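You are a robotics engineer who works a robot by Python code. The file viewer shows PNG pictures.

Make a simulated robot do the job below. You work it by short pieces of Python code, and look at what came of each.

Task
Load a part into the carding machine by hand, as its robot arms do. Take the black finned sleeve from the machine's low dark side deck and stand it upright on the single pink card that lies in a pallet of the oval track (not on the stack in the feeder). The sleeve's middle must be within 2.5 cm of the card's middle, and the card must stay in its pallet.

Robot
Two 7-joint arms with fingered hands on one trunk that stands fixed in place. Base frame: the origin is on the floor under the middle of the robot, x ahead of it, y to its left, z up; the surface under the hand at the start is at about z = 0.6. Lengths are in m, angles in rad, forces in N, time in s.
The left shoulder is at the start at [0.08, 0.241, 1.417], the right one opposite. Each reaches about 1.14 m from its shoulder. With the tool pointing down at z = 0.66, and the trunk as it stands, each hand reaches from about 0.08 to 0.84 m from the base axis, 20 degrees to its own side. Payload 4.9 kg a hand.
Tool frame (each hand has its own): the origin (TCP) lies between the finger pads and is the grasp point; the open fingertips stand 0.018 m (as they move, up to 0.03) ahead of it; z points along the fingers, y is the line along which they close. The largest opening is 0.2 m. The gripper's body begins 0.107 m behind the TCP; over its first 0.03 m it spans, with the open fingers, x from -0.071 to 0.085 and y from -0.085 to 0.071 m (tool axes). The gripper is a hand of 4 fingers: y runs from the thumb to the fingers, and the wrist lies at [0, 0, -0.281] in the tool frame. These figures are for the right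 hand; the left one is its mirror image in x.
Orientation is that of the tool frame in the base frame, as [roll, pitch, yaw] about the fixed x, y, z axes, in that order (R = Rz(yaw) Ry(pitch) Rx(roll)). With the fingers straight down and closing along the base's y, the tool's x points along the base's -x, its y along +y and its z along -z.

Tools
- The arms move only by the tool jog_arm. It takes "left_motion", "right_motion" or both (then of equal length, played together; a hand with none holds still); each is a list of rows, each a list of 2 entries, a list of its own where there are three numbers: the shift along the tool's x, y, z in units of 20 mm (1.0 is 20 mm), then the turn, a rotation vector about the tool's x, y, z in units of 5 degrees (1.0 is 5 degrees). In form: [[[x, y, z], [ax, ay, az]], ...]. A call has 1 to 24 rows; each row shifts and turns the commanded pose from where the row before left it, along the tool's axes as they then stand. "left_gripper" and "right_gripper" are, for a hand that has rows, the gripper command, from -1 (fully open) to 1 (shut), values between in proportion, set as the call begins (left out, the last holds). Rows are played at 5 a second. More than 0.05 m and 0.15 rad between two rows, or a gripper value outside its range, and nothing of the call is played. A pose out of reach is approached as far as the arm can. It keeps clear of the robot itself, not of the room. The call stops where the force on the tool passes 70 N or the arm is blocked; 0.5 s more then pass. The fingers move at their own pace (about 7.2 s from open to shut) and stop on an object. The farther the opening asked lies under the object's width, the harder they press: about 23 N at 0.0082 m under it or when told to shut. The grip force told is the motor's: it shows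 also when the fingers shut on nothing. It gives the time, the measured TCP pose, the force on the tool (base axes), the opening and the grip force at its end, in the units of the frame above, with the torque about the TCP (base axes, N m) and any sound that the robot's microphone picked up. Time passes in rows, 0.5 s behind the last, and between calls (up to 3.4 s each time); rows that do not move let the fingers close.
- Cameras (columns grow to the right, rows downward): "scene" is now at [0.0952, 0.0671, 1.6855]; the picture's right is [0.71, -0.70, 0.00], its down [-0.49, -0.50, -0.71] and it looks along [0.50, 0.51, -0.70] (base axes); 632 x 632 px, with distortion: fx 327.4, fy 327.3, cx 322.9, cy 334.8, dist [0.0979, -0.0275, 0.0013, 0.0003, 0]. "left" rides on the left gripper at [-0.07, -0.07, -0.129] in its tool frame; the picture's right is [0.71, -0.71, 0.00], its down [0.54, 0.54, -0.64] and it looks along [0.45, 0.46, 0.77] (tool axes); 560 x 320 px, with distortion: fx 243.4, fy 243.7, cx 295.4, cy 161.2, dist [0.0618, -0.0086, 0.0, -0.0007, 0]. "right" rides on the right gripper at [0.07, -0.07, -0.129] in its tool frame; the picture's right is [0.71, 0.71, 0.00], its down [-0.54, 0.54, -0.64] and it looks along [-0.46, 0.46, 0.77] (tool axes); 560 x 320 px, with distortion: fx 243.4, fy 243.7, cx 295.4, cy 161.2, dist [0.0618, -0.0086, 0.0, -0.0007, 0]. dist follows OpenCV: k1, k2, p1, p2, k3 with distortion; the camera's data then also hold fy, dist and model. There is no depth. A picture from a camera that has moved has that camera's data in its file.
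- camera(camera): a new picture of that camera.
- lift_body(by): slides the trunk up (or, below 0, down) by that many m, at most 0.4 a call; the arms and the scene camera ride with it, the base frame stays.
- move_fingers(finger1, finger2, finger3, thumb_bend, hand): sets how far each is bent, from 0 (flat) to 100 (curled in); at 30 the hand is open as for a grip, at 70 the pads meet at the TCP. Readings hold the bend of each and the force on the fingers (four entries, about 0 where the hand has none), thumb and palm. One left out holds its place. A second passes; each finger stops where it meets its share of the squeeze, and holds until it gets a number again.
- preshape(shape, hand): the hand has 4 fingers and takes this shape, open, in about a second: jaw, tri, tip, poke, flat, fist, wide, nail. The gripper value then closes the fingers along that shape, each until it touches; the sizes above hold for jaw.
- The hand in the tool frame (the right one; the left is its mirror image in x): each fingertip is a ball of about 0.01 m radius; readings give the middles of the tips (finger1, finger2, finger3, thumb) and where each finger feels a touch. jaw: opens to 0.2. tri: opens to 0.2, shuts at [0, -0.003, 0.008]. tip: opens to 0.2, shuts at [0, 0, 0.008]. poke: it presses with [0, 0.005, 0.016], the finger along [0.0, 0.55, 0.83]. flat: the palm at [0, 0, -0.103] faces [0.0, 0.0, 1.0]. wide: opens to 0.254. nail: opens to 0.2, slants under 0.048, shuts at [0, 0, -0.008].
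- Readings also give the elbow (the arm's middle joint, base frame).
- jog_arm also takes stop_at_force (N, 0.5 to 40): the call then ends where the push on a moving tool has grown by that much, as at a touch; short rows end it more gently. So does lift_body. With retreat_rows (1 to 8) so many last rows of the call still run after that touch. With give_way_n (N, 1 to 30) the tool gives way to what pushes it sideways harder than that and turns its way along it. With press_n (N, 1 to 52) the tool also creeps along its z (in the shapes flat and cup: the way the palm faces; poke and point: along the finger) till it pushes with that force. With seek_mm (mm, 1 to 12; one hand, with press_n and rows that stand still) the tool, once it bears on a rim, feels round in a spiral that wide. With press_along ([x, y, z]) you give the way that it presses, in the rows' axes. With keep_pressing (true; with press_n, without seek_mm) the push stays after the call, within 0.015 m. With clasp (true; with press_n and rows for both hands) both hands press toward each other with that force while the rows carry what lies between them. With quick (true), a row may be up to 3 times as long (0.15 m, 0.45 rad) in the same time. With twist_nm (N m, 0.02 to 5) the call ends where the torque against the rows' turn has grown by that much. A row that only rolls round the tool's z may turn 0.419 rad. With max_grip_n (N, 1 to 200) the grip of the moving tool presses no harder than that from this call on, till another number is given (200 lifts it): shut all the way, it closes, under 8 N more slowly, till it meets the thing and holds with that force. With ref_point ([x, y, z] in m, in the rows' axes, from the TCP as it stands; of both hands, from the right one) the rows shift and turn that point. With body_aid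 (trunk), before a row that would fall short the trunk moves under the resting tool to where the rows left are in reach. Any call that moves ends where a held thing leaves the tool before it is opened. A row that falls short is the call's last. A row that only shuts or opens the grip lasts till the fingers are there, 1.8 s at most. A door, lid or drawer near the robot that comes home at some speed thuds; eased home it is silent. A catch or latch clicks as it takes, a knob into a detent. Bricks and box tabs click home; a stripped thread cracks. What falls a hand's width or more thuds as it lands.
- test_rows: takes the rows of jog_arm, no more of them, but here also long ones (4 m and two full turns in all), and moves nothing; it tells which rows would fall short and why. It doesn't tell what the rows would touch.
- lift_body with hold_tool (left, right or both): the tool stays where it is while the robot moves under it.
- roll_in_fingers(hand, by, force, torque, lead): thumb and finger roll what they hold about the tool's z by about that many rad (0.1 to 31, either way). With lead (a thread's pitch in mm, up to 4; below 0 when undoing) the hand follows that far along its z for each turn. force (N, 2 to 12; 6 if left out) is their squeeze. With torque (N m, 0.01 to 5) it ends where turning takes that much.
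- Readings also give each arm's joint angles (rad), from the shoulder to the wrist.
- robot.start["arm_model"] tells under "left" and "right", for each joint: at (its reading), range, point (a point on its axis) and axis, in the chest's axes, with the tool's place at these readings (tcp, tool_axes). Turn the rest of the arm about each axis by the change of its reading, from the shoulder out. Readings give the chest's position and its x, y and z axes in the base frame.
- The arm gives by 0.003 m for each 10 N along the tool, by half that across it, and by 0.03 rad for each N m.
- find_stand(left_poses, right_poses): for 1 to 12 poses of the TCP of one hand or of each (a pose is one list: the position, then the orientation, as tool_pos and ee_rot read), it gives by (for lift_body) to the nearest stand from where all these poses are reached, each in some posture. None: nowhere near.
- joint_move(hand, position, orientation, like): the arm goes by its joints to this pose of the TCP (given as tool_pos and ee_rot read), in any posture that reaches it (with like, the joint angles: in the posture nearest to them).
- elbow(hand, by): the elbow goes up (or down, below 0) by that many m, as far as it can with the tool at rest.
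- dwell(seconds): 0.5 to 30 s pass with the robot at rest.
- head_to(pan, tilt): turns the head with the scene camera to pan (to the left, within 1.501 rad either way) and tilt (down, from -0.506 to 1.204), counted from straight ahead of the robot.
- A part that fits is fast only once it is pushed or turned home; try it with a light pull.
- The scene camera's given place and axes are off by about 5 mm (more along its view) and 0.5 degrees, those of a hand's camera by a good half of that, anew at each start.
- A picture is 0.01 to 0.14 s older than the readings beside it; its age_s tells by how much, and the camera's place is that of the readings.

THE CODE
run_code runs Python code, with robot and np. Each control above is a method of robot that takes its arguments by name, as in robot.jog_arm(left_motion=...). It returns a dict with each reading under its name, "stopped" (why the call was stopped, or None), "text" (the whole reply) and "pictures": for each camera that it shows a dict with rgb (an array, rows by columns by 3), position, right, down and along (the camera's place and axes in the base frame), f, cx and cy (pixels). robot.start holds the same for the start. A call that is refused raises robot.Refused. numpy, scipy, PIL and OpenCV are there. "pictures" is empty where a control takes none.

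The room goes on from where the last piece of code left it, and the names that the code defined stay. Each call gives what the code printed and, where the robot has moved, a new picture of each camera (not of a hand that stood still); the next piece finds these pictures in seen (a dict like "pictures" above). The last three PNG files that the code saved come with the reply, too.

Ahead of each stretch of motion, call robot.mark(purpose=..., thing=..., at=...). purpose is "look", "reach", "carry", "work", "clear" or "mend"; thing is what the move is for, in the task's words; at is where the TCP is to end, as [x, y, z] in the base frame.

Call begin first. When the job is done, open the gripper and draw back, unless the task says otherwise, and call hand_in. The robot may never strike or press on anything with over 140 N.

Request:
begin()

```text
The code runs in /workdir/runs/start0.
time: 0.0
left_tool_pos: [0.5223, 0.5881, 1.2628]
left_ee_rot: [-3.138, -0.003, -3.141]
left_ft_force: [0.2, -0.5, 0.8]
left_wrist_torque: [0.02, -0.02, -0.01]
left_finger_gap: 0.1998
left_finger_force: 0.1
left_shape: jaw
left_bend: [30.0, 30.0, 30.0, 30.0]
left_finger forces: [0.0, 0.0, 0.1, 0.1, 0.0, 0.0]
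left_fingertips: [[-0.1103, 0.0001, 0.0077], [-0.0001, 0.1096, 0.0078], [0.1103, -0.0001, 0.0088], [0.0003, -0.1106, 0.0083]]
left_joint angles: [1.553, 1.625, -1.316, 1.894, -1.44, 1.792, -1.208]
left_elbow: [0.1247, 0.6873, 1.4516]
right_tool_pos: [0.6657, 0.132, 1.1778]
right_ee_rot: [-3.14, -0.002, 3.141]
right_ft_force: [0.0, 1.7, -0.1]
right_wrist_torque: [-0.02, -0.07, -0.02]
right_finger_gap: 0.1997
right_finger_force: 0.0
right_shape: jaw
right_bend: [30.0, 30.0, 30.0, 30.0]
right_finger forces: [0.0, 0.0, 0.0, 0.0, 0.1, 0.0]
right_fingertips: [[0.1083, -0.0001, 0.0075], [0.0005, 0.1087, 0.0076], [-0.1089, 0.0005, 0.0078], [-0.0002, -0.1098, 0.0076]]
right_joint angles: [-1.274, 1.555, 1.456, 1.491, 1.599, 1.682, 1.356]
right_elbow: [0.2493, 0.1745, 1.4148]
trunk travel left (down, up): [-0.435, 0.405]
chest position: [0.0041, 0.0064, 1.4173]
chest axes: [[1.0, 0.0004, -0.0034], [-0.0004, 1.0, -0.0041], [0.0034, 0.0041, 1.0]]
head pan, tilt: [0.792, 0.77]
at 0 s; pictures: scene, right, left
```

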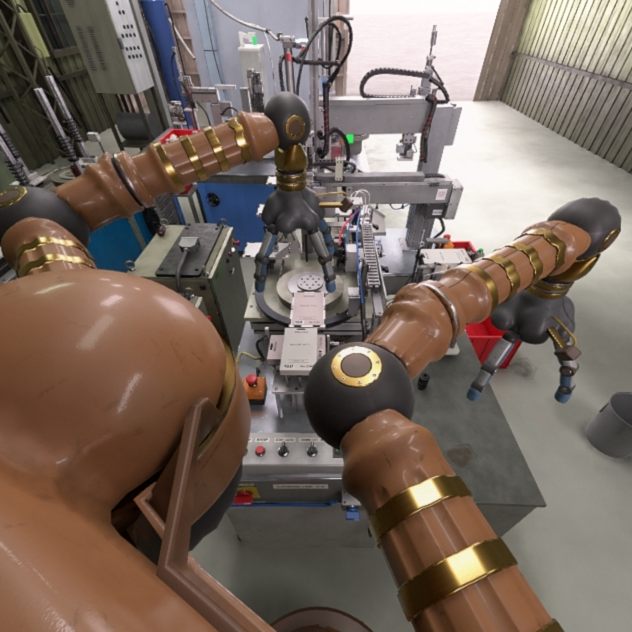

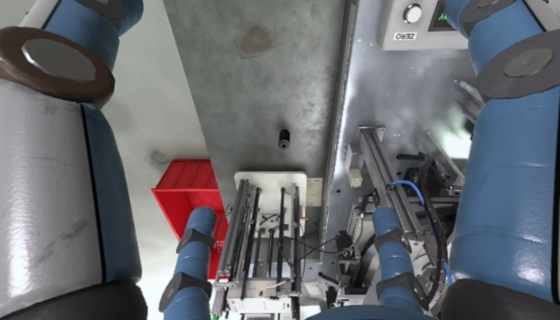

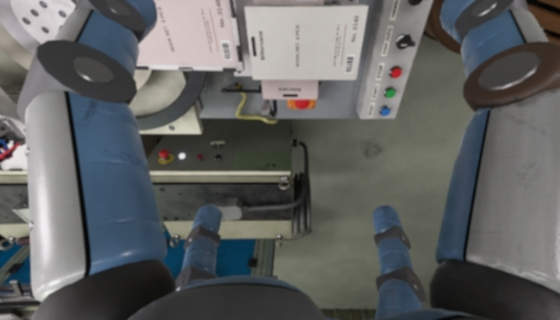

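```python
from PIL import Image
import cv2
P=robot.start['pictures']
for k,v in P.items():
    print(k,{a:(b if a!='rgb' else b.shape) for a,b in v.items()})
print([k for k in robot.start])
print(robot.start['arm_model'])
def crop(p,box,s,name):
    im=Image.fromarray(np.asarray(p['rgb']).astype(np.uint8)).crop(box)
    im=im.resize((int(im.width*s),int(im.height*s)),Image.BICUBIC); im.save(name)
crop(P['scene'],(220,220,480,480),4,'a.png')
crop(P['right'],(0,0,560,320),2.5,'b.png')
crop(P['left'],(0,0,560,320),2.5,'c.png')
```

```text
scene {'position': array([0.0952, 0.0671, 1.6855]), 'right': array([ 7.118e-01, -7.024e-01,  4.000e-04]), 'down': array([-0.4912, -0.4983, -0.7144]), 'along': array([ 0.502 ,  0.5083, -0.6997]), 'f': 327.4, 'cx': 322.9, 'cy': 334.8, 'fy': 327.3, 'dist': array([ 0.0979, -0.0275,  0.0013,  0.0003,  0.    ]), 'model': 'radial', 'age_s': 0.029, 'rgb': (632, 632, 3)}
right {'position': array([0.5947, 0.063 , 1.3049]), 'right': array([-0.7072,  0.707 ,  0.0012]), 'down': array([0.5429, 0.5421, 0.6414]), 'along': array([ 0.4527,  0.4543, -0.7671]), 'f': 243.4, 'cx': 295.4, 'cy': 161.2, 'fy': 243.7, 'dist': array([ 0.0618, -0.0086,  0.    , -0.0007,  0.    ]), 'model': 'radial', 'age_s': 0.026, 'rgb': (320, 560, 3)}
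left {'position': array([0.5912, 0.5198, 1.3924]), 'right': array([-7.064e-01, -7.078e-01,  2.000e-04]), 'down': array([-0.5423,  0.5414,  0.6425]), 'along': array([-0.4549,  0.4538, -0.7662]), 'f': 243.4, 'cx': 295.4, 'cy': 161.2, 'fy': 243.7, 'dist': array([ 0.0618, -0.0086,  0.    , -0.0007,  0.    ]), 'model': 'radial', 'age_s': 0.042, 'rgb': (320, 560, 3)}
['stopped', 'text', 'time', 'left_tool_pos', 'left_ee_rot', 'left_ft_force', 'left_wrist_torque', 'left_finger_gap', 'left_finger_force', 'left_shape', 'left_bend', 'left_finger forces', 'left_fingertips', 'left_joint angles', 'left_elbow', 'right_tool_pos', 'right_ee_rot', 'right_ft_force', 'right_wrist_torque', 'right_finger_gap', 'right_finger_force', 'right_shape', 'right_bend', 'right_finger forces', 'right_fingertips', 'right_joint angles', 'right_elbow', 'trunk travel left (down, up)', 'chest position', 'chest axes', 'head pan, tilt', 'pictures', 'arm_model']
{'left': {'at': [1.55387, 1.62543, -1.3165, 1.89438, -1.43902, 1.79245, -1.20794], 'range': [[-1.8675, 1.8675], [-1.15192, 2.16421], [-2.56563, 2.56563], [0.03491, 2.56563], [-2.86234, 2.86234], [-2.00713, 2.00713], [-3.00197, 3.00197]], 'point': [[0.0748, 0.2347, 0.1117], [0.0751, 0.2352, 0.0014], [0.0774, 0.3691, 0.0093], [0.1226, 0.6803, 0.0382], [0.2564, 0.6732, 0.0732], [0.5121, 0.5758, 0.1357], [0.5125, 0.5763, 0.0657]], 'axis': [[-0.0034, -0.0041, 1.0], [0.9999, -0.017, 0.0034], [-0.0167, -0.9981, -0.0588], [0.2558, 0.0526, -0.9653], [-0.9111, 0.3469, -0.2225], [0.354, 0.9352, 0.0086], [-0.0056, -0.0071, 1.0]], 'slides': [False, False, False, False, False, False, False], 'tcp': [0.5137, 0.5778, -0.145], 'tool_axes': [[-1.0, -0.001, -0.0057], [-0.0011, 1.0, 0.0071], [0.0056, 0.0071, -1.0]]}, 'right': {'at': [-1.27339, 1.55526, 1.45508, 1.49034, 1.59907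, 1.68302, 1.35647], 'range': [[-1.8675, 1.8675], [-1.15192, 2.16421], [-2.56563, 2.56563], [0.03491, 2.56563], [-2.86234, 2.86234], [-2.00713, 2.00713], [-3.00197, 3.00197]], 'point': [[0.0748, -0.2471, 0.1097], [0.0752, -0.2467, -0.0006], [0.1145, -0.1184, -0.002], [0.2455, 0.1688, -0.0005], [0.3827, 0.1812, 0.0141], [0.655, 0.1217, 0.0467], [0.6554, 0.1222, -0.0233]], 'axis': [[0.0034, 0.0041, -1.0], [0.9561, -0.2931, 0.0021], [0.2931, 0.956, -0.0106], [0.1093, -0.0445, -0.993], [0.9703, -0.2121, 0.1163], [0.2126, 0.9771, 0.0081], [0.0059, 0.007, -1.0]], 'slides': [False, False, False, False, False, False, False], 'tcp': [0.6567, 0.1237, -0.234], 'tool_axes': [[-1.0, 0.0001, -0.0059], [0.0, 1.0, 0.007], [0.0059, 0.007, -1.0]]}}
at 0 s; pictures: a.png, b.png, c.png
```

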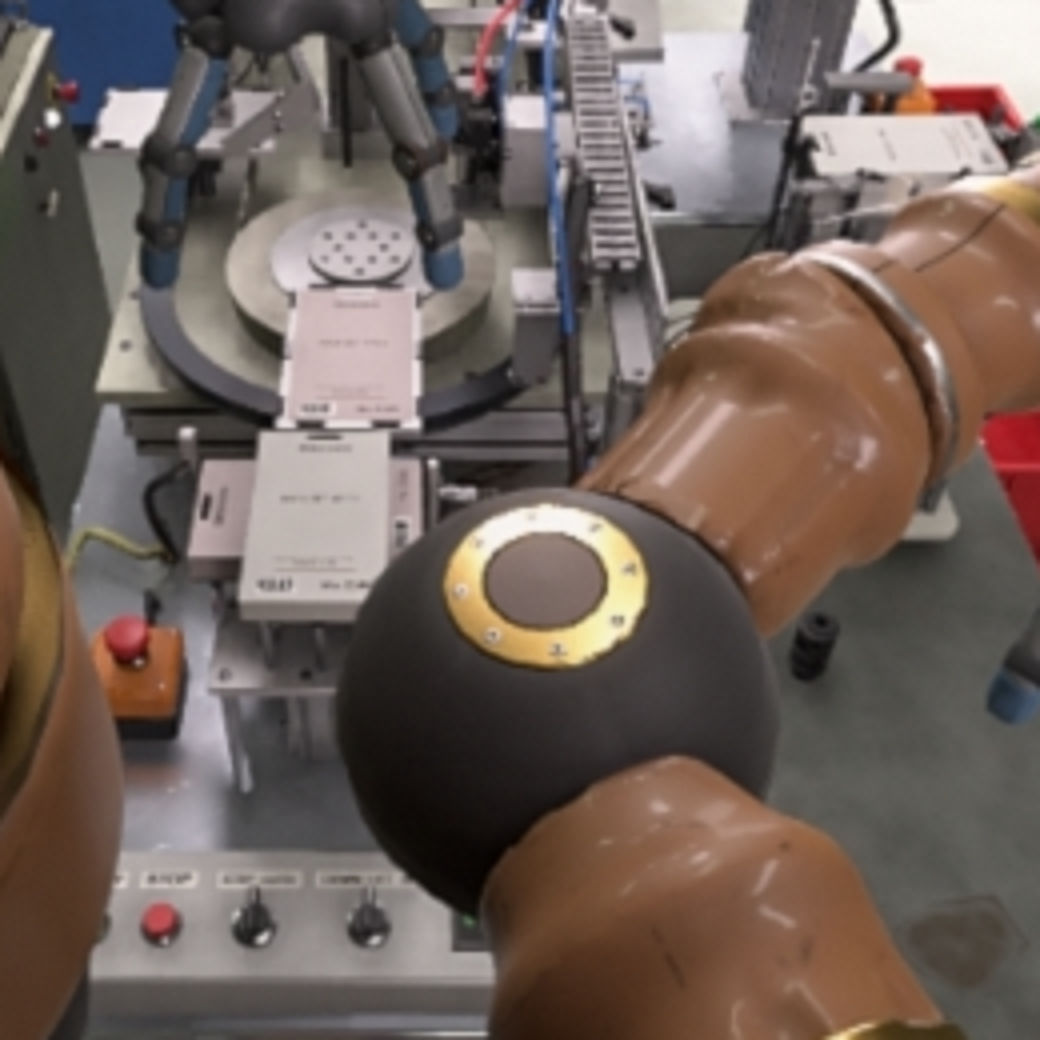

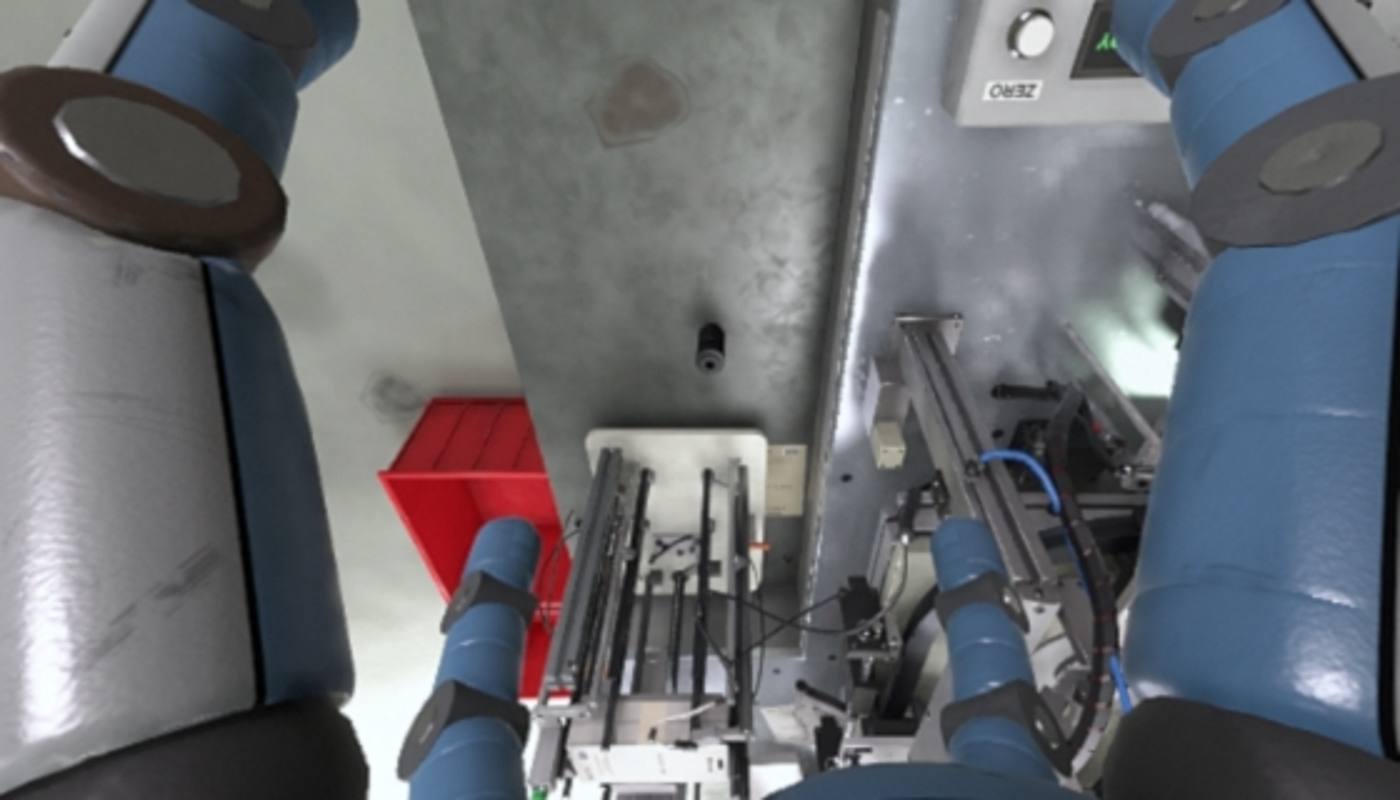

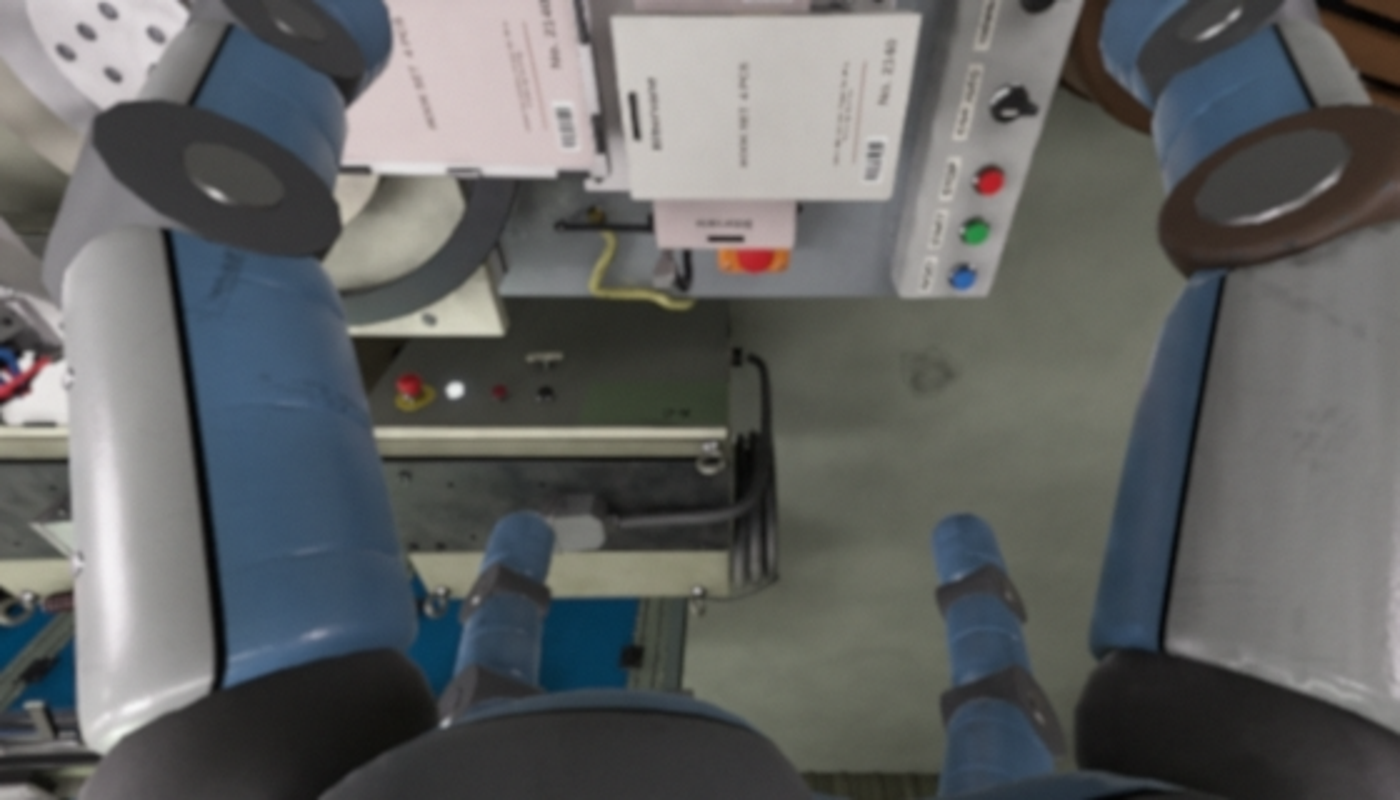

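```python
def ray(p,u,v):
    K=np.array([[p['f'],0,p['cx']],[0,p.get('fy',p['f']),p['cy']],[0,0,1.]])
    xy=cv2.undistortPoints(np.array([[[u,v]]],float),K,np.array(p['dist'],float))[0,0]
    d=xy[0]*np.array(p['right'])+xy[1]*np.array(p['down'])+np.array(p['along'])
    return np.array(p['position'],float),d/np.linalg.norm(d)
def tri(*obs):
    A=np.zeros((3,3));b=np.zeros(3);rs=[]
    for p,u,v in obs:
        o,d=ray(p,u,v);M=np.eye(3)-np.outer(d,d);A+=M;b+=M@o;rs.append((o,M))
    X=np.linalg.solve(A,b)
    return X.round(4),[round(float(np.linalg.norm(M@(X-o))),4) for o,M in rs]
def onz(p,u,v,z):
    o,d=ray(p,u,v);return (o+d*(z-o[2])/d[2]).round(4)
def proj(p,X):
    X=np.atleast_2d(np.array(X,float))
    R=np.array([p['right'],p['down'],p['along']]);Xc=(X-np.array(p['position']))@R.T
    K=np.array([[p['f'],0,p['cx']],[0,p.get('fy',p['f']),p['cy']],[0,0,1.]])
    return cv2.projectPoints(Xc,np.zeros(3),np.zeros(3),K,np.array(p['dist'],float))[0][:,0]
from PIL import ImageDraw
def cropg(p,box,s,name,step=10,gam=1.0,pts=None):
    a=np.asarray(p['rgb']).astype(float)/255
    im=Image.fromarray((a**gam*255).astype(np.uint8)).crop(box)
    im=im.resize((int(im.width*s),int(im.height*s)),Image.BICUBIC)
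    d=ImageDraw.Draw(im)
    for x in range((box[0]//step+1)*step,box[2],step):
        X=(x+.5-box[0])*s;d.line([(X,0),(X,8)],fill=(255,255,0));d.text((X+2,8),str(x),fill=(255,255,0))
    for y in range((box[1]//step+1)*step,box[3],step):
        Y=(y+.5-box[1])*s;d.line([(0,Y),(8,Y)],fill=(255,255,0));d.text((10,Y-5),str(y),fill=(255,255,0))
    if pts is not None:
        for u,v in pts:
            X=(u+.5-box[0])*s;Y=(v+.5-box[1])*s
            d.ellipse([X-2,Y-2,X+2,Y+2],fill=(0,255,0))
    im.save(name)
cropg(P['scene'],(400,355,450,405),16,'a.png',gam=.6)
cropg(P['right'],(260,115,310,165),16,'b.png',gam=.6)
cropg(P['scene'],(260,270,360,380),10,'c.png')
print(tri((P['scene'],424.5,375.7),(P['right'],283.5,143.5)))
print(tri((P['scene'],298.3,321.7),(P['left'],225.5,50.7)))
print(tri((P['scene'],288.3,365.7),(P['left'],349.5,63.5)))
```

```text
(array([0.9496, 0.3652, 0.6631]), [0.0022, 0.0022])
(array([0.5868, 0.6796, 0.9801]), [0.0018, 0.0018])
(array([0.4378, 0.5513, 0.9939]), [0.0015, 0.0015])
at 0 s; pictures: a.png, b.png, c.png
```

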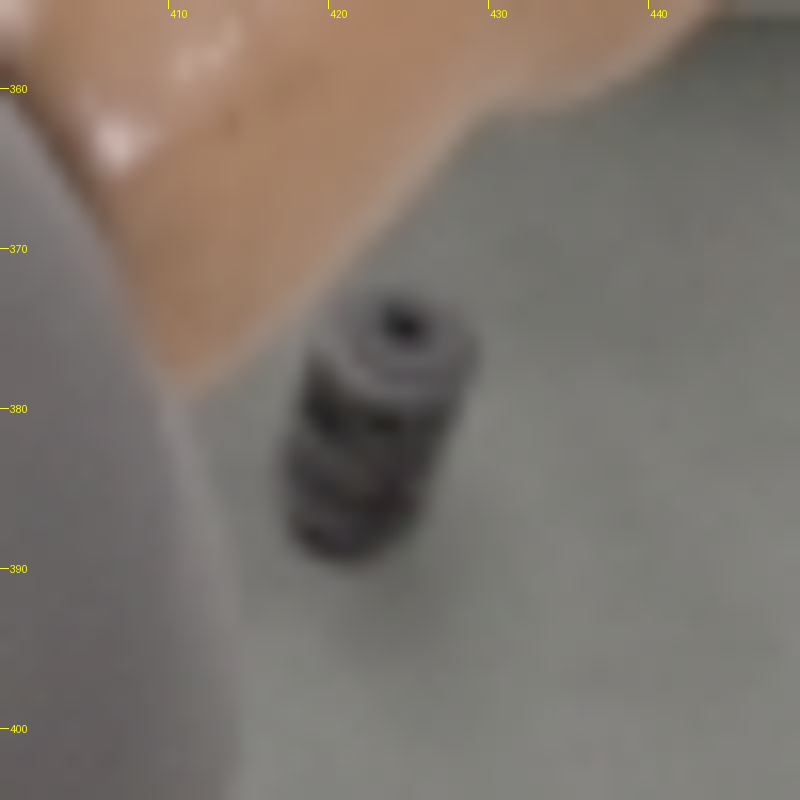

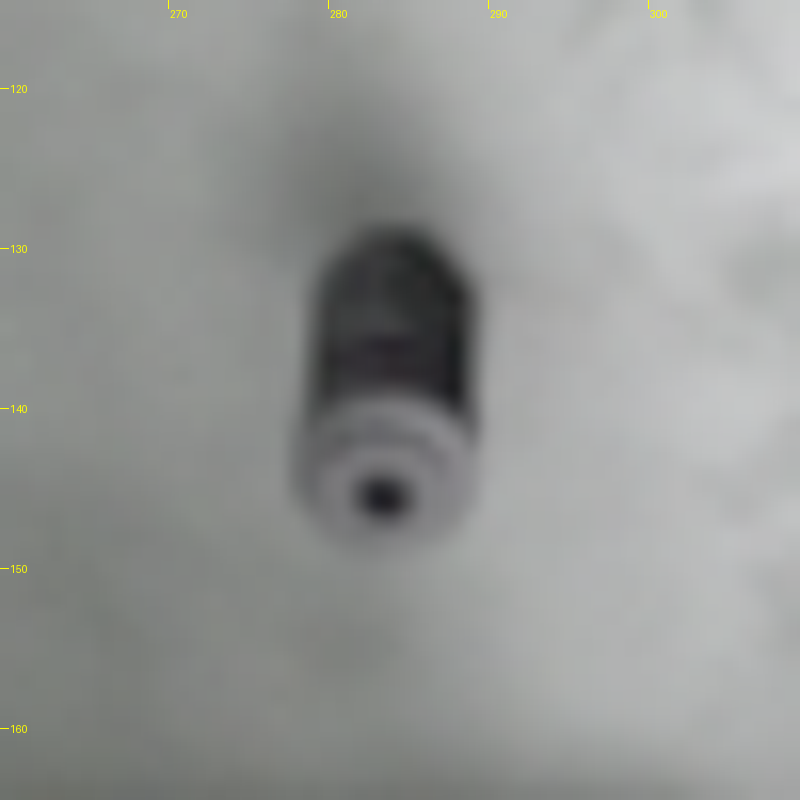

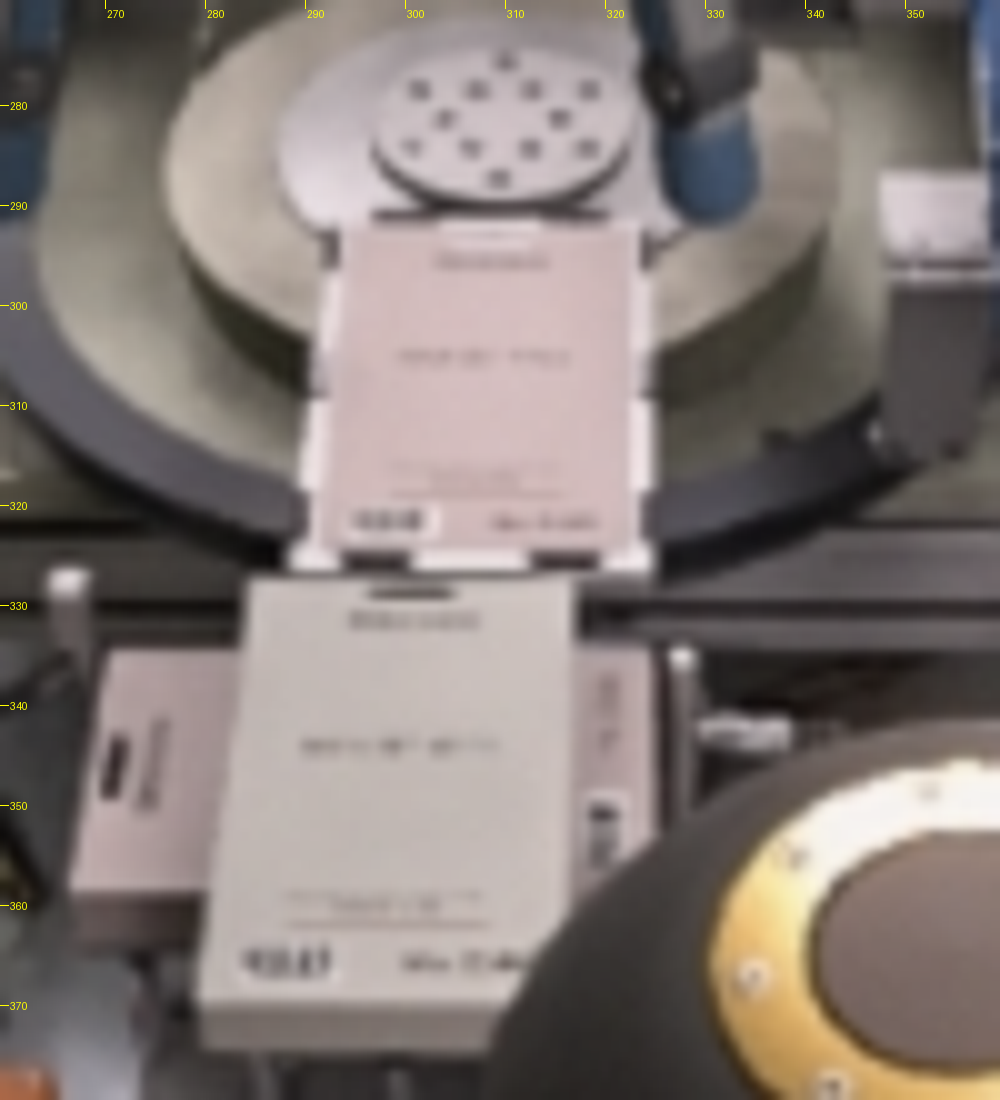

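```python
S,Rr,L=P['scene'],P['right'],P['left']
print('top hole',tri((S,424.6,374.8),(Rr,283.4,145.5)))
print('bottom',tri((S,420.7,386.8),(Rr,284.0,132)))
for z in (0.97,0.98,0.99):
    cs=[onz(S,*uv,z) for uv in [(293.8,292.3),(322,292.3),(322.6,324.2),(291.2,324.2)]]
    print(z,cs,np.mean(cs,0))
cropg(S,(316,130,500,330),6,'a.png',step=20)
cropg(Rr,(200,100,460,320),5,'b.png',step=20)
cropg(S,(120,0,480,360),3,'c.png',step=20)
dn=[np.pi,0,np.pi]
for yaw in (np.pi,np.pi+.785,np.pi-.785):
    print(robot.find_stand(right_poses=[[0.95,0.365,0.64,np.pi,0,yaw]])['text'])
    print(robot.find_stand(left_poses=[[0.95,0.365,0.64,np.pi,0,yaw]])['text'])
print(robot.find_stand(right_poses=[[0.65,0.70,1.02,np.pi,0,np.pi]])['text'])
print(robot.find_stand(left_poses=[[0.65,0.70,1.02,np.pi,0,np.pi]])['text'])
```

```text
top hole (array([0.9536, 0.3682, 0.6647]), [0.0007, 0.0007])
bottom (array([0.953 , 0.367 , 0.5879]), [0.0013, 0.0013])
0.97 [array([0.6874, 0.8157, 0.97  ]), array([0.7597, 0.7447, 0.97  ]), array([0.6422, 0.6224, 0.97  ]), array([0.57  , 0.6935, 0.97  ])] [0.664825 0.719075 0.97    ]
0.98 [array([0.6791, 0.8052, 0.98  ]), array([0.7504, 0.7352, 0.98  ]), array([0.6346, 0.6146, 0.98  ]), array([0.5634, 0.6848, 0.98  ])] [0.656875 0.70995  0.98    ]
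0.99 [array([0.6709, 0.7948, 0.99  ]), array([0.7411, 0.7257, 0.99  ]), array([0.6269, 0.6069, 0.99  ]), array([0.5568, 0.676 , 0.99  ])] [0.648925 0.70085  0.99    ]
by: None
by: None
by: None
by: None
by: None
by: None
by: None
by: -0.1
at 0 s; pictures: scene, a.png, b.png, c.png
```

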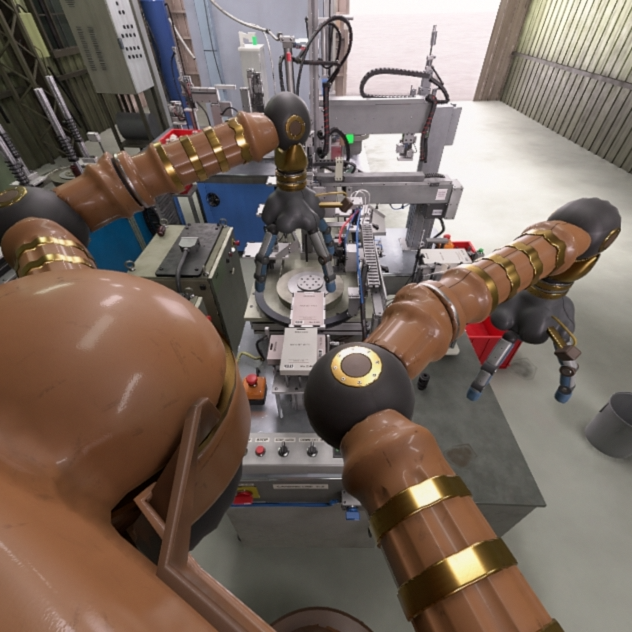

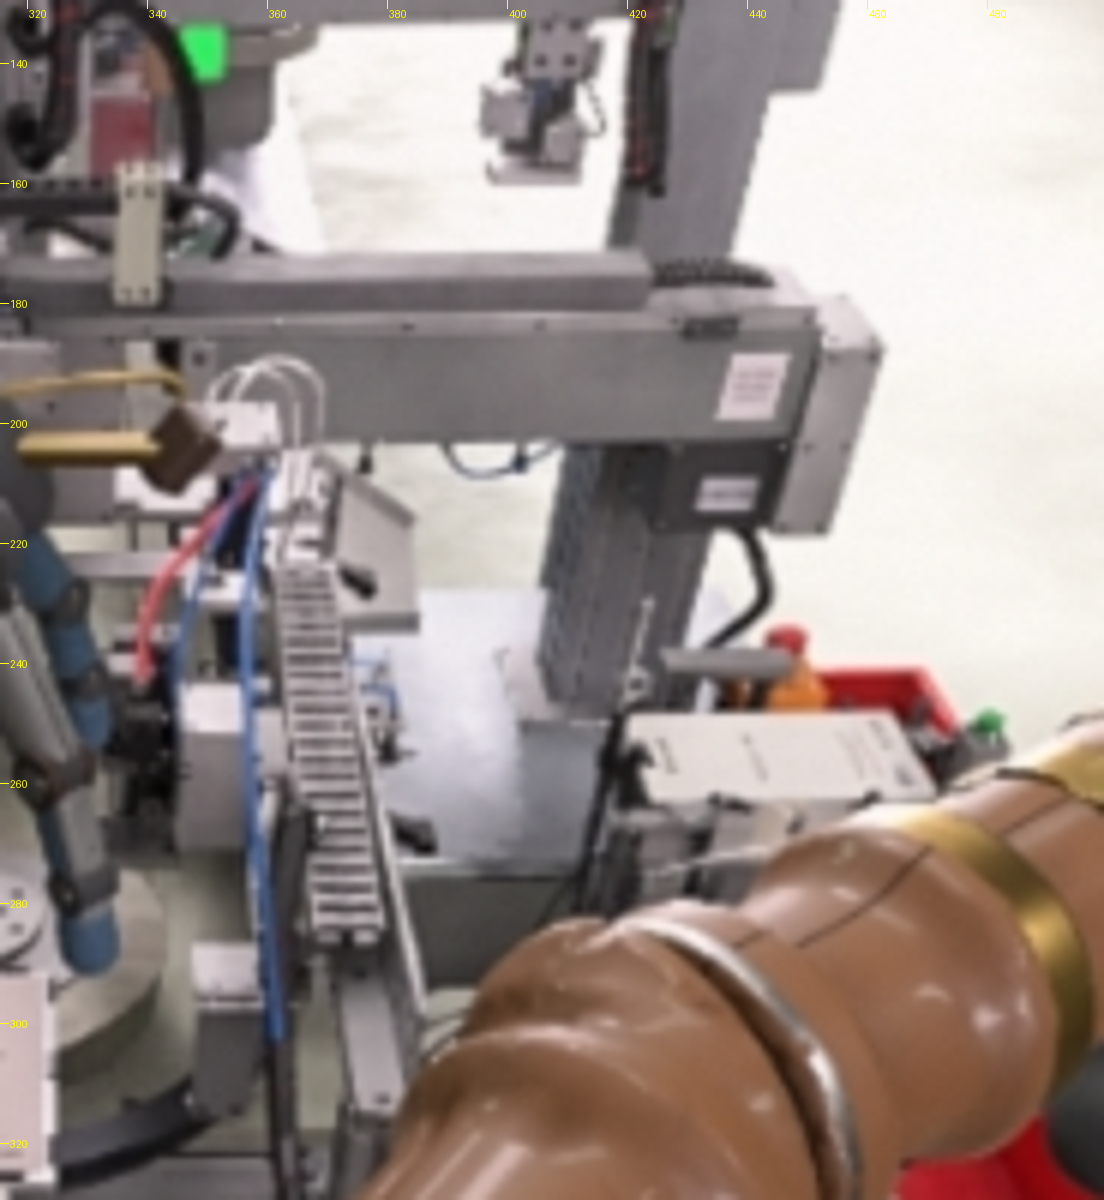

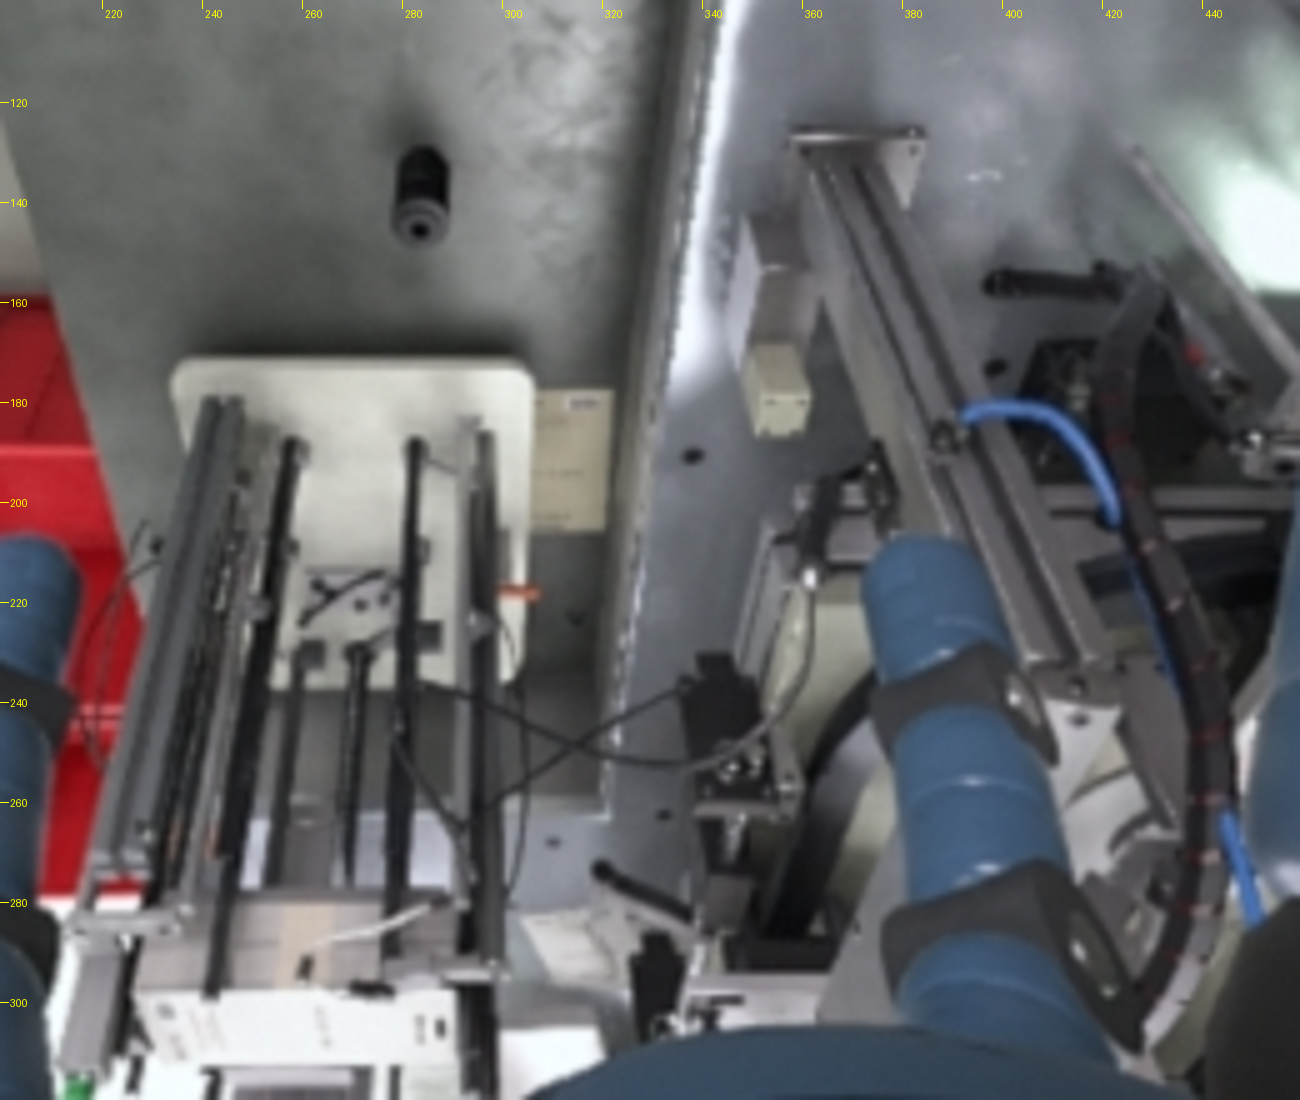

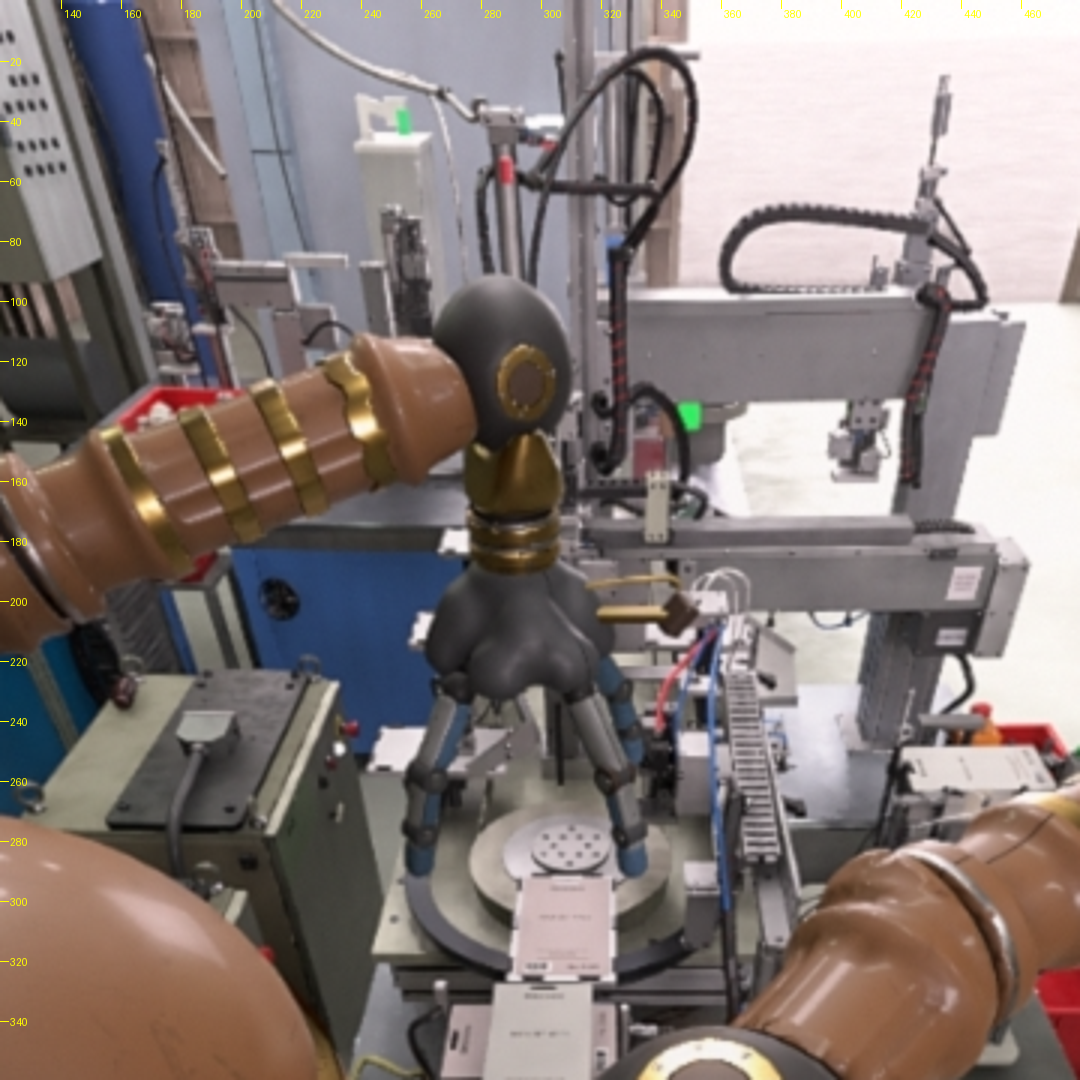

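```python
from scipy.spatial.transform import Rotation as Rot, Slerp
def uv(X): return np.array([(X[0]+X[1])*.7071,(X[0]-X[1])*.7071,X[2]]).round(3)
def show(n,*o):
    X,e=tri(*o);print(n,X,e,'uv',uv(X))
show('stain',(S,461,455),(Rr,255,41))
show('col top screw',(S,376,312.5),(Rr,415.5,243.5))
show('feeder2 card corner',(S,424,263),(Rr,291,298))
show('feeder2 barcode',(S,467,259),(Rr,232.5,302))
show('red btn',(S,260,450.5),(L,395.5,72))
show('estop',(S,251.5,379.5),(L,302,103))
show('cabinet ring',(S,187,296),(L,284,183))
show('cab plug',(S,189,241),(L,231,213))
show('disc hole',(S,300.7,284.2),(L,45,29.5))
for n,u_,v_,z in [('col base L',358,126,.66),('col base R',384,126,.66),('plate L',234,172,.61),('plate R',306,173,.61),('rim',335,120,.66),('panel corner',384,50,.8),('box',356,180,.85)]:
    X=onz(Rr,u_,v_,z);print(n,X,uv(X))
def Rtool(az,tilt,spin=0):
    # fingers lean outward (toward azimuth az) by tilt; spin about tool z
    R0=Rot.from_euler('xyz',[np.pi,0,np.pi])
    return Rot.from_euler('z',az,degrees=True)*Rot.from_euler('y',-tilt,degrees=True)*R0*Rot.from_euler('z',spin,degrees=True)
for t in (10,15,20,25,30):
    R=Rtool(8,t)
    print(t,R.as_matrix()[:,2].round(2),robot.find_stand(left_poses=[[0.953,0.368,0.64,*R.as_euler('xyz')]])['text'])
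```

```text
stain [0.7901 0.113  0.6131] [0.0015, 0.0015] uv [0.639 0.479 0.613]
col top screw [0.7159 0.4757 1.0681] [0.0028, 0.0028] uv [0.843 0.17  1.068]
feeder2 card corner [1.098  0.5538 1.0284] [0.0039, 0.0039] uv [1.168 0.385 1.028]
feeder2 barcode [1.2243 0.4563 1.0297] [0.0034, 0.0034] uv [1.188 0.543 1.03 ]
red btn [0.275  0.5015 0.8105] [0.0029, 0.0029] uv [ 0.549 -0.16   0.81 ]
estop [0.3896 0.6966 0.8472] [0.005, 0.005] uv [ 0.768 -0.217  0.847]
cabinet ring [0.3539 0.8008 1.0975] [0.0507, 0.0507] uv [ 0.816 -0.316  1.098]
cab plug [0.4237 0.849  1.1965] [0.0637, 0.0637] uv [ 0.9   -0.301  1.196]
disc hole [0.8323 0.9408 0.8659] [0.005, 0.005] uv [ 1.254 -0.077  0.866]
col base L [0.7401 0.4815 0.66  ] [0.864 0.183 0.66 ]
col base R [0.6846 0.5377 0.66  ] [0.864 0.104 0.66 ]
plate L [1.2098 0.3457 0.61  ] [1.1   0.611 0.61 ]
plate R [1.0179 0.5458 0.61  ] [1.106 0.334 0.61 ]
rim [0.7764 0.415  0.66  ] [0.842 0.256 0.66 ]
panel corner [0.574  0.2854 0.8   ] [0.608 0.204 0.8  ]
box [0.7969 0.4886 0.85  ] [0.909 0.218 0.85 ]
10 [ 0.17  0.02 -0.98] by: None
15 [ 0.26  0.04 -0.97] by: -0.4
20 [ 0.34  0.05 -0.94] by: -0.4
25 [ 0.42  0.06 -0.91] by: -0.4
30 [ 0.5   0.07 -0.87] by: -0.4
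at 0 s; pictures: scene
```

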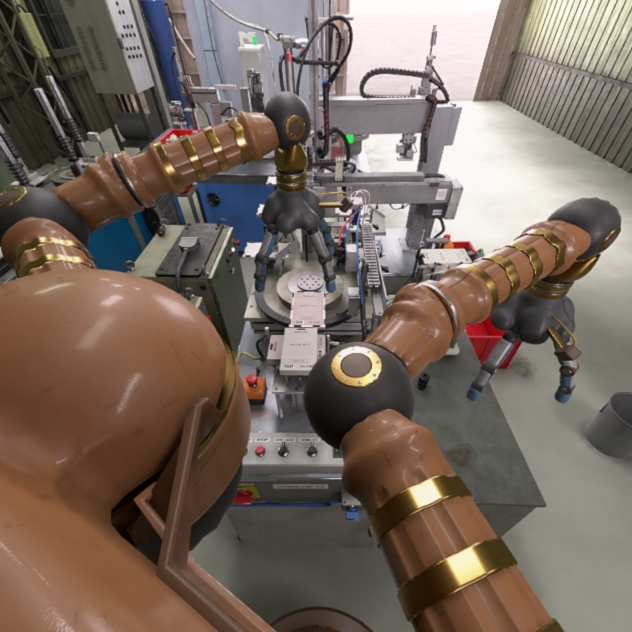

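```python
show('blue hose end',(S,361.5,302),(Rr,445,262))
for n,u_,v_,z in [('stack NL',279.5,369.5,.994),('stack NR',316,369.5,.994),('stack FR',317,327.5,.994),('chain front',373,284,1.15),('chain front',373,284,1.2),('bracket',348,292,1.0),('hose',356,260,1.15),('hose',356,260,1.2),('pin',327.7,335,.98)]:
    X=onz(S,u_,v_,z);print(n,X,uv(X))
last=robot.start
def pose(h,r=None):
    r=r or last
    return np.array(r[h+'_tool_pos'],float),Rot.from_euler('xyz',r[h+'_ee_rot'])
def rows_from(p,R,poses):
    out=[]
    for q,Q in poses:
        out.append([(R.inv().apply(q-p)/0.02).tolist(),((R.inv()*Q).as_rotvec()/np.radians(5)).tolist()]);p,R=q,Q
    return out
from scipy.interpolate import CubicSpline
def path(p0,R0,way,R1,n,ease=.5):
    W=np.array([p0]+[np.array(w,float) for w in way])
    s=np.r_[0,np.cumsum(np.linalg.norm(np.diff(W,axis=0),axis=1))];s/=s[-1]
    cs=CubicSpline(s,W,bc_type='natural');ss=np.linspace(0,1,400);D=cs(ss)
    a=np.r_[0,np.cumsum(np.linalg.norm(np.diff(D,axis=0),axis=1))];a/=a[-1]
    t=np.arange(1,n+1)/n;t=(1-ease)*t+ease*(3*t**2-2*t**3);t=np.clip(t,0,1)
    sl=Slerp([0,1],Rot.concatenate([R0,R1]))
    return [(cs(np.interp(x,a,ss)),sl(x)) for x in t]
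def mx(rows): return max(np.linalg.norm(r[0])*.02 for r in rows),max(np.linalg.norm(r[1])*np.radians(5) for r in rows)
AM=robot.start['arm_model']
def fk(h,q,r=None):
    r=r or last;m=AM[h];Rm=np.eye(3);t=np.zeros(3);pts=[]
    for i in range(7):
        p=np.array(m['point'][i]);a=np.array(m['axis'][i]);a=a/np.linalg.norm(a)
        pts.append(Rm@p+t)
        Ri=Rot.from_rotvec(a*(q[i]-m['at'][i])).as_matrix()
        t=Rm@(p-Ri@p)+t;Rm=Rm@Ri
    pts.append(Rm@np.array(m['tcp'])+t)
    C=np.array(r['chest axes']).T
    return np.array(pts)@C.T+np.array(r['chest position']),C@Rm@np.array(m['tool_axes']).T
RG=Rtool(45,20,-45)
print(RG.as_matrix().round(2),'cam offset',uv(RG.apply([-.07,-.07,-.129])))
pl,Rl=pose('left');pr,Rr0=pose('right')
for zz in (0.96,0.92,0.89,0.87,0.85):
    PL=path(pl,Rl,[(0.60,0.42,1.27),(0.78,0.28,1.17),(0.948,0.363,zz)],RG,24)
    rl=rows_from(pl,Rl,PL)
    PR=path(pr,Rr0,[(0.73,-0.06,1.178),(0.74,-0.29,1.178)],Rot.from_euler('z',-35,degrees=True)*Rr0,24)
    rr=rows_from(pr,Rr0,PR)
    print(zz,mx(rl),mx(rr),robot.test_rows(left_motion=rl,right_motion=rr)['text'])
```

```text
blue hose end [0.6968 0.5174 1.0924] [0.0016, 0.0016] uv [0.859 0.127 1.092]
stack NL [0.4128 0.5563 0.994 ] [ 0.685 -0.101  0.994]
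stack NR [0.4832 0.4866 0.994 ] [ 0.686 -0.002  0.994]
stack FR [0.601  0.6052 0.994 ] [ 0.853 -0.003  0.994]
chain front [0.7191 0.5018 1.15  ] [0.863 0.154 1.15 ]
chain front [0.6608 0.4613 1.2   ] [0.793 0.141 1.2  ]
bracket [0.7967 0.6545 1.    ] [1.026 0.101 1.   ]
hose [0.7783 0.6163 1.15  ] [0.986 0.115 1.15 ]
hose [0.7145 0.565  1.2   ] [0.905 0.106 1.2  ]
pin [0.6113 0.5686 0.98  ] [0.834 0.03  0.98 ]
[[ 0.03 -0.97  0.24]
 [-0.97  0.03  0.24]
 [-0.24 -0.24 -0.94]] cam offset [0.049 0.    0.155]
0.96 (np.float64(0.03796246463360855), np.float64(0.08327508121556428)) (np.float64(0.022547164941917514), np.float64(0.03177170907583717)) every row is in reach
left fingertips at the last pose, as now bent (base frame): [[0.946, 0.472, 0.982], [0.843, 0.368, 0.928], [0.953, 0.258, 0.928], [1.056, 0.362, 0.982]]
right fingertips at the last pose, as now bent (base frame): [[0.649, -0.227, 1.17], [0.801, -0.201, 1.17], [0.827, -0.353, 1.17], [0.675, -0.38, 1.17]]
0.92 (np.float64(0.03961748433282245), np.float64(0.08327508121556428)) (np.float64(0.022547164941917514), np.float64(0.03177170907583717)) every row is in reach
left fingertips at the last pose, as now bent (base frame): [[0.946, 0.472, 0.942], [0.843, 0.369, 0.888], [0.953, 0.259, 0.888], [1.056, 0.362, 0.942]]
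right fingertips at the last pose, as now bent (base frame): [[0.649, -0.227, 1.17], [0.801, -0.201, 1.17], [0.827, -0.353, 1.17], [0.675, -0.38, 1.17]]
0.89 (np.float64(0.040932089552616895), np.float64(0.08327508121556428)) (np.float64(0.022547164941917514), np.float64(0.03177170907583717)) every row is in reach
left fingertips at the last pose, as now bent (base frame): [[0.946, 0.472, 0.912], [0.843, 0.369, 0.858], [0.953, 0.259, 0.858], [1.057, 0.362, 0.912]]
right fingertips at the last pose, as now bent (base frame): [[0.649, -0.227, 1.17], [0.801, -0.201, 1.17], [0.827, -0.353, 1.17], [0.675, -0.38, 1.17]]
0.87 (np.float64(0.04183735487433161), np.float64(0.08327508121556428)) (np.float64(0.022547164941917514), np.float64(0.03177170907583717)) every row is in reach
left fingertips at the last pose, as now bent (base frame): [[0.946, 0.472, 0.892], [0.843, 0.369, 0.838], [0.953, 0.259, 0.838], [1.056, 0.362, 0.892]]
right fingertips at the last pose, as now bent (base frame): [[0.649, -0.227, 1.17], [0.801, -0.201, 1.17], [0.827, -0.353, 1.17], [0.675, -0.38, 1.17]]
0.85 (np.float64(0.04276175614011838), np.float64(0.08327508121556428)) (np.float64(0.022547164941917514), np.float64(0.03177170907583717)) every row is in reach
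left fingertips at the last pose, as now bent (base frame): [[0.946, 0.472, 0.872], [0.843, 0.368, 0.818], [0.953, 0.258, 0.818], [1.056, 0.362, 0.872]]
right fingertips at the last pose, as now bent (base frame): [[0.649, -0.227, 1.17], [0.801, -0.201, 1.17], [0.827, -0.353, 1.17], [0.675, -0.38, 1.17]]
at 0 s; pictures: scene
```

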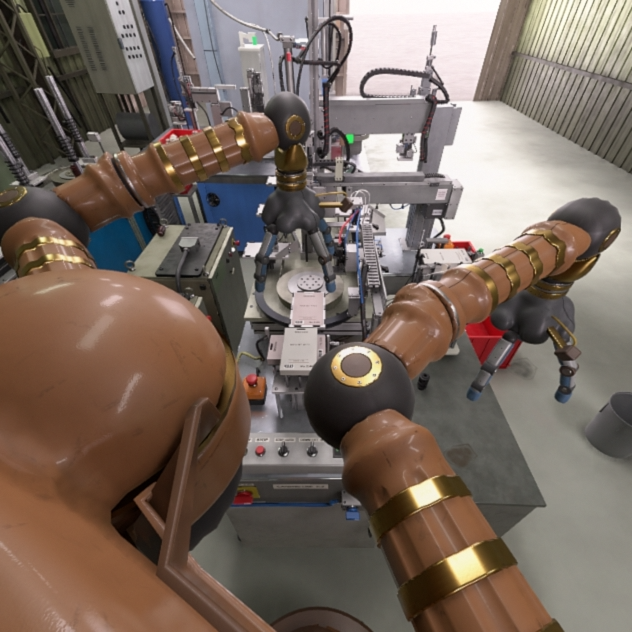

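```python
tgt=(0.930,0.345,0.96)
PL=path(pl,Rl,[(0.60,0.40,1.275),(0.78,0.27,1.17),tgt],RG,24)
rl=rows_from(pl,Rl,PL)
print(mx(rl),robot.test_rows(left_motion=rl,right_motion=rr)['text'][:30])
robot.mark(purpose='reach',thing='black finned sleeve',at=list(tgt))
last=robot.jog_arm(left_motion=rl,right_motion=rr,left_gripper=0.05)
print(last['text'])
P1=last['pictures']
```

```text
(np.float64(0.038102730398224705), np.float64(0.08327508121556428)) every row is in reach
left fin
time: 6.1
left_tool_pos: [0.9294, 0.3443, 0.9637]
left_ee_rot: [-2.889, 0.248, -1.544]
left_ft_force: [-0.5, -0.6, 0.5]
left_wrist_torque: [-0.05, 0.01, 0.0]
left_finger_gap: 0.0945
left_finger_force: 0.0
left_shape: jaw
left_bend: [51.0, 51.0, 51.0, 51.0]
left_finger forces: [0.0, 0.0, 0.1, 0.1, 0.0, 0.1]
left_fingertips: [[-0.0563, -0.0007, 0.0082], [0.0005, 0.0572, 0.0078], [0.0567, -0.001, 0.0076], [0.0006, -0.0571, 0.0075]]
left_joint angles: [0.518, 1.417, -1.789, 0.988, -1.946, 1.215, 0.597]
left_elbow: [0.4845, 0.4213, 1.3385]
right_tool_pos: [0.7392, -0.2884, 1.1789]
right_ee_rot: [-3.137, -0.004, 2.535]
right_ft_force: [-0.2, 0.1, -0.4]
right_wrist_torque: [0.03, -0.01, -0.02]
right_finger_gap: 0.1997
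right_finger_force: 0.0
right_shape: jaw
right_bend: [30.0, 30.0, 30.0, 30.0]
right_finger forces: [0.1, 0.1, 0.1, 0.1, 0.0, 0.0]
right_fingertips: [[0.1083, -0.0001, 0.0075], [0.0005, 0.1087, 0.0076], [-0.1089, 0.0005, 0.0078], [-0.0002, -0.1098, 0.0076]]
right_joint angles: [-0.691, 1.569, 1.47, 1.616, 1.571, 1.672, 1.253]
right_elbow: [0.4537, 0.0118, 1.4216]
left joints allow a turn about the tool's z of: [3.491, -2.618]
right joints allow a turn about the tool's z of: [1.571, -4.189]
trunk travel left (down, up): [-0.435, 0.405]
chest position: [0.0102, 0.0022, 1.419]
chest axes: [[1.0, -0.0001, -0.0058], [0.0, 1.0, -0.0013], [0.0058, 0.0013, 1.0]]
head pan, tilt: [0.792, 0.77]
at 6 s; pictures: scene, right, left
```

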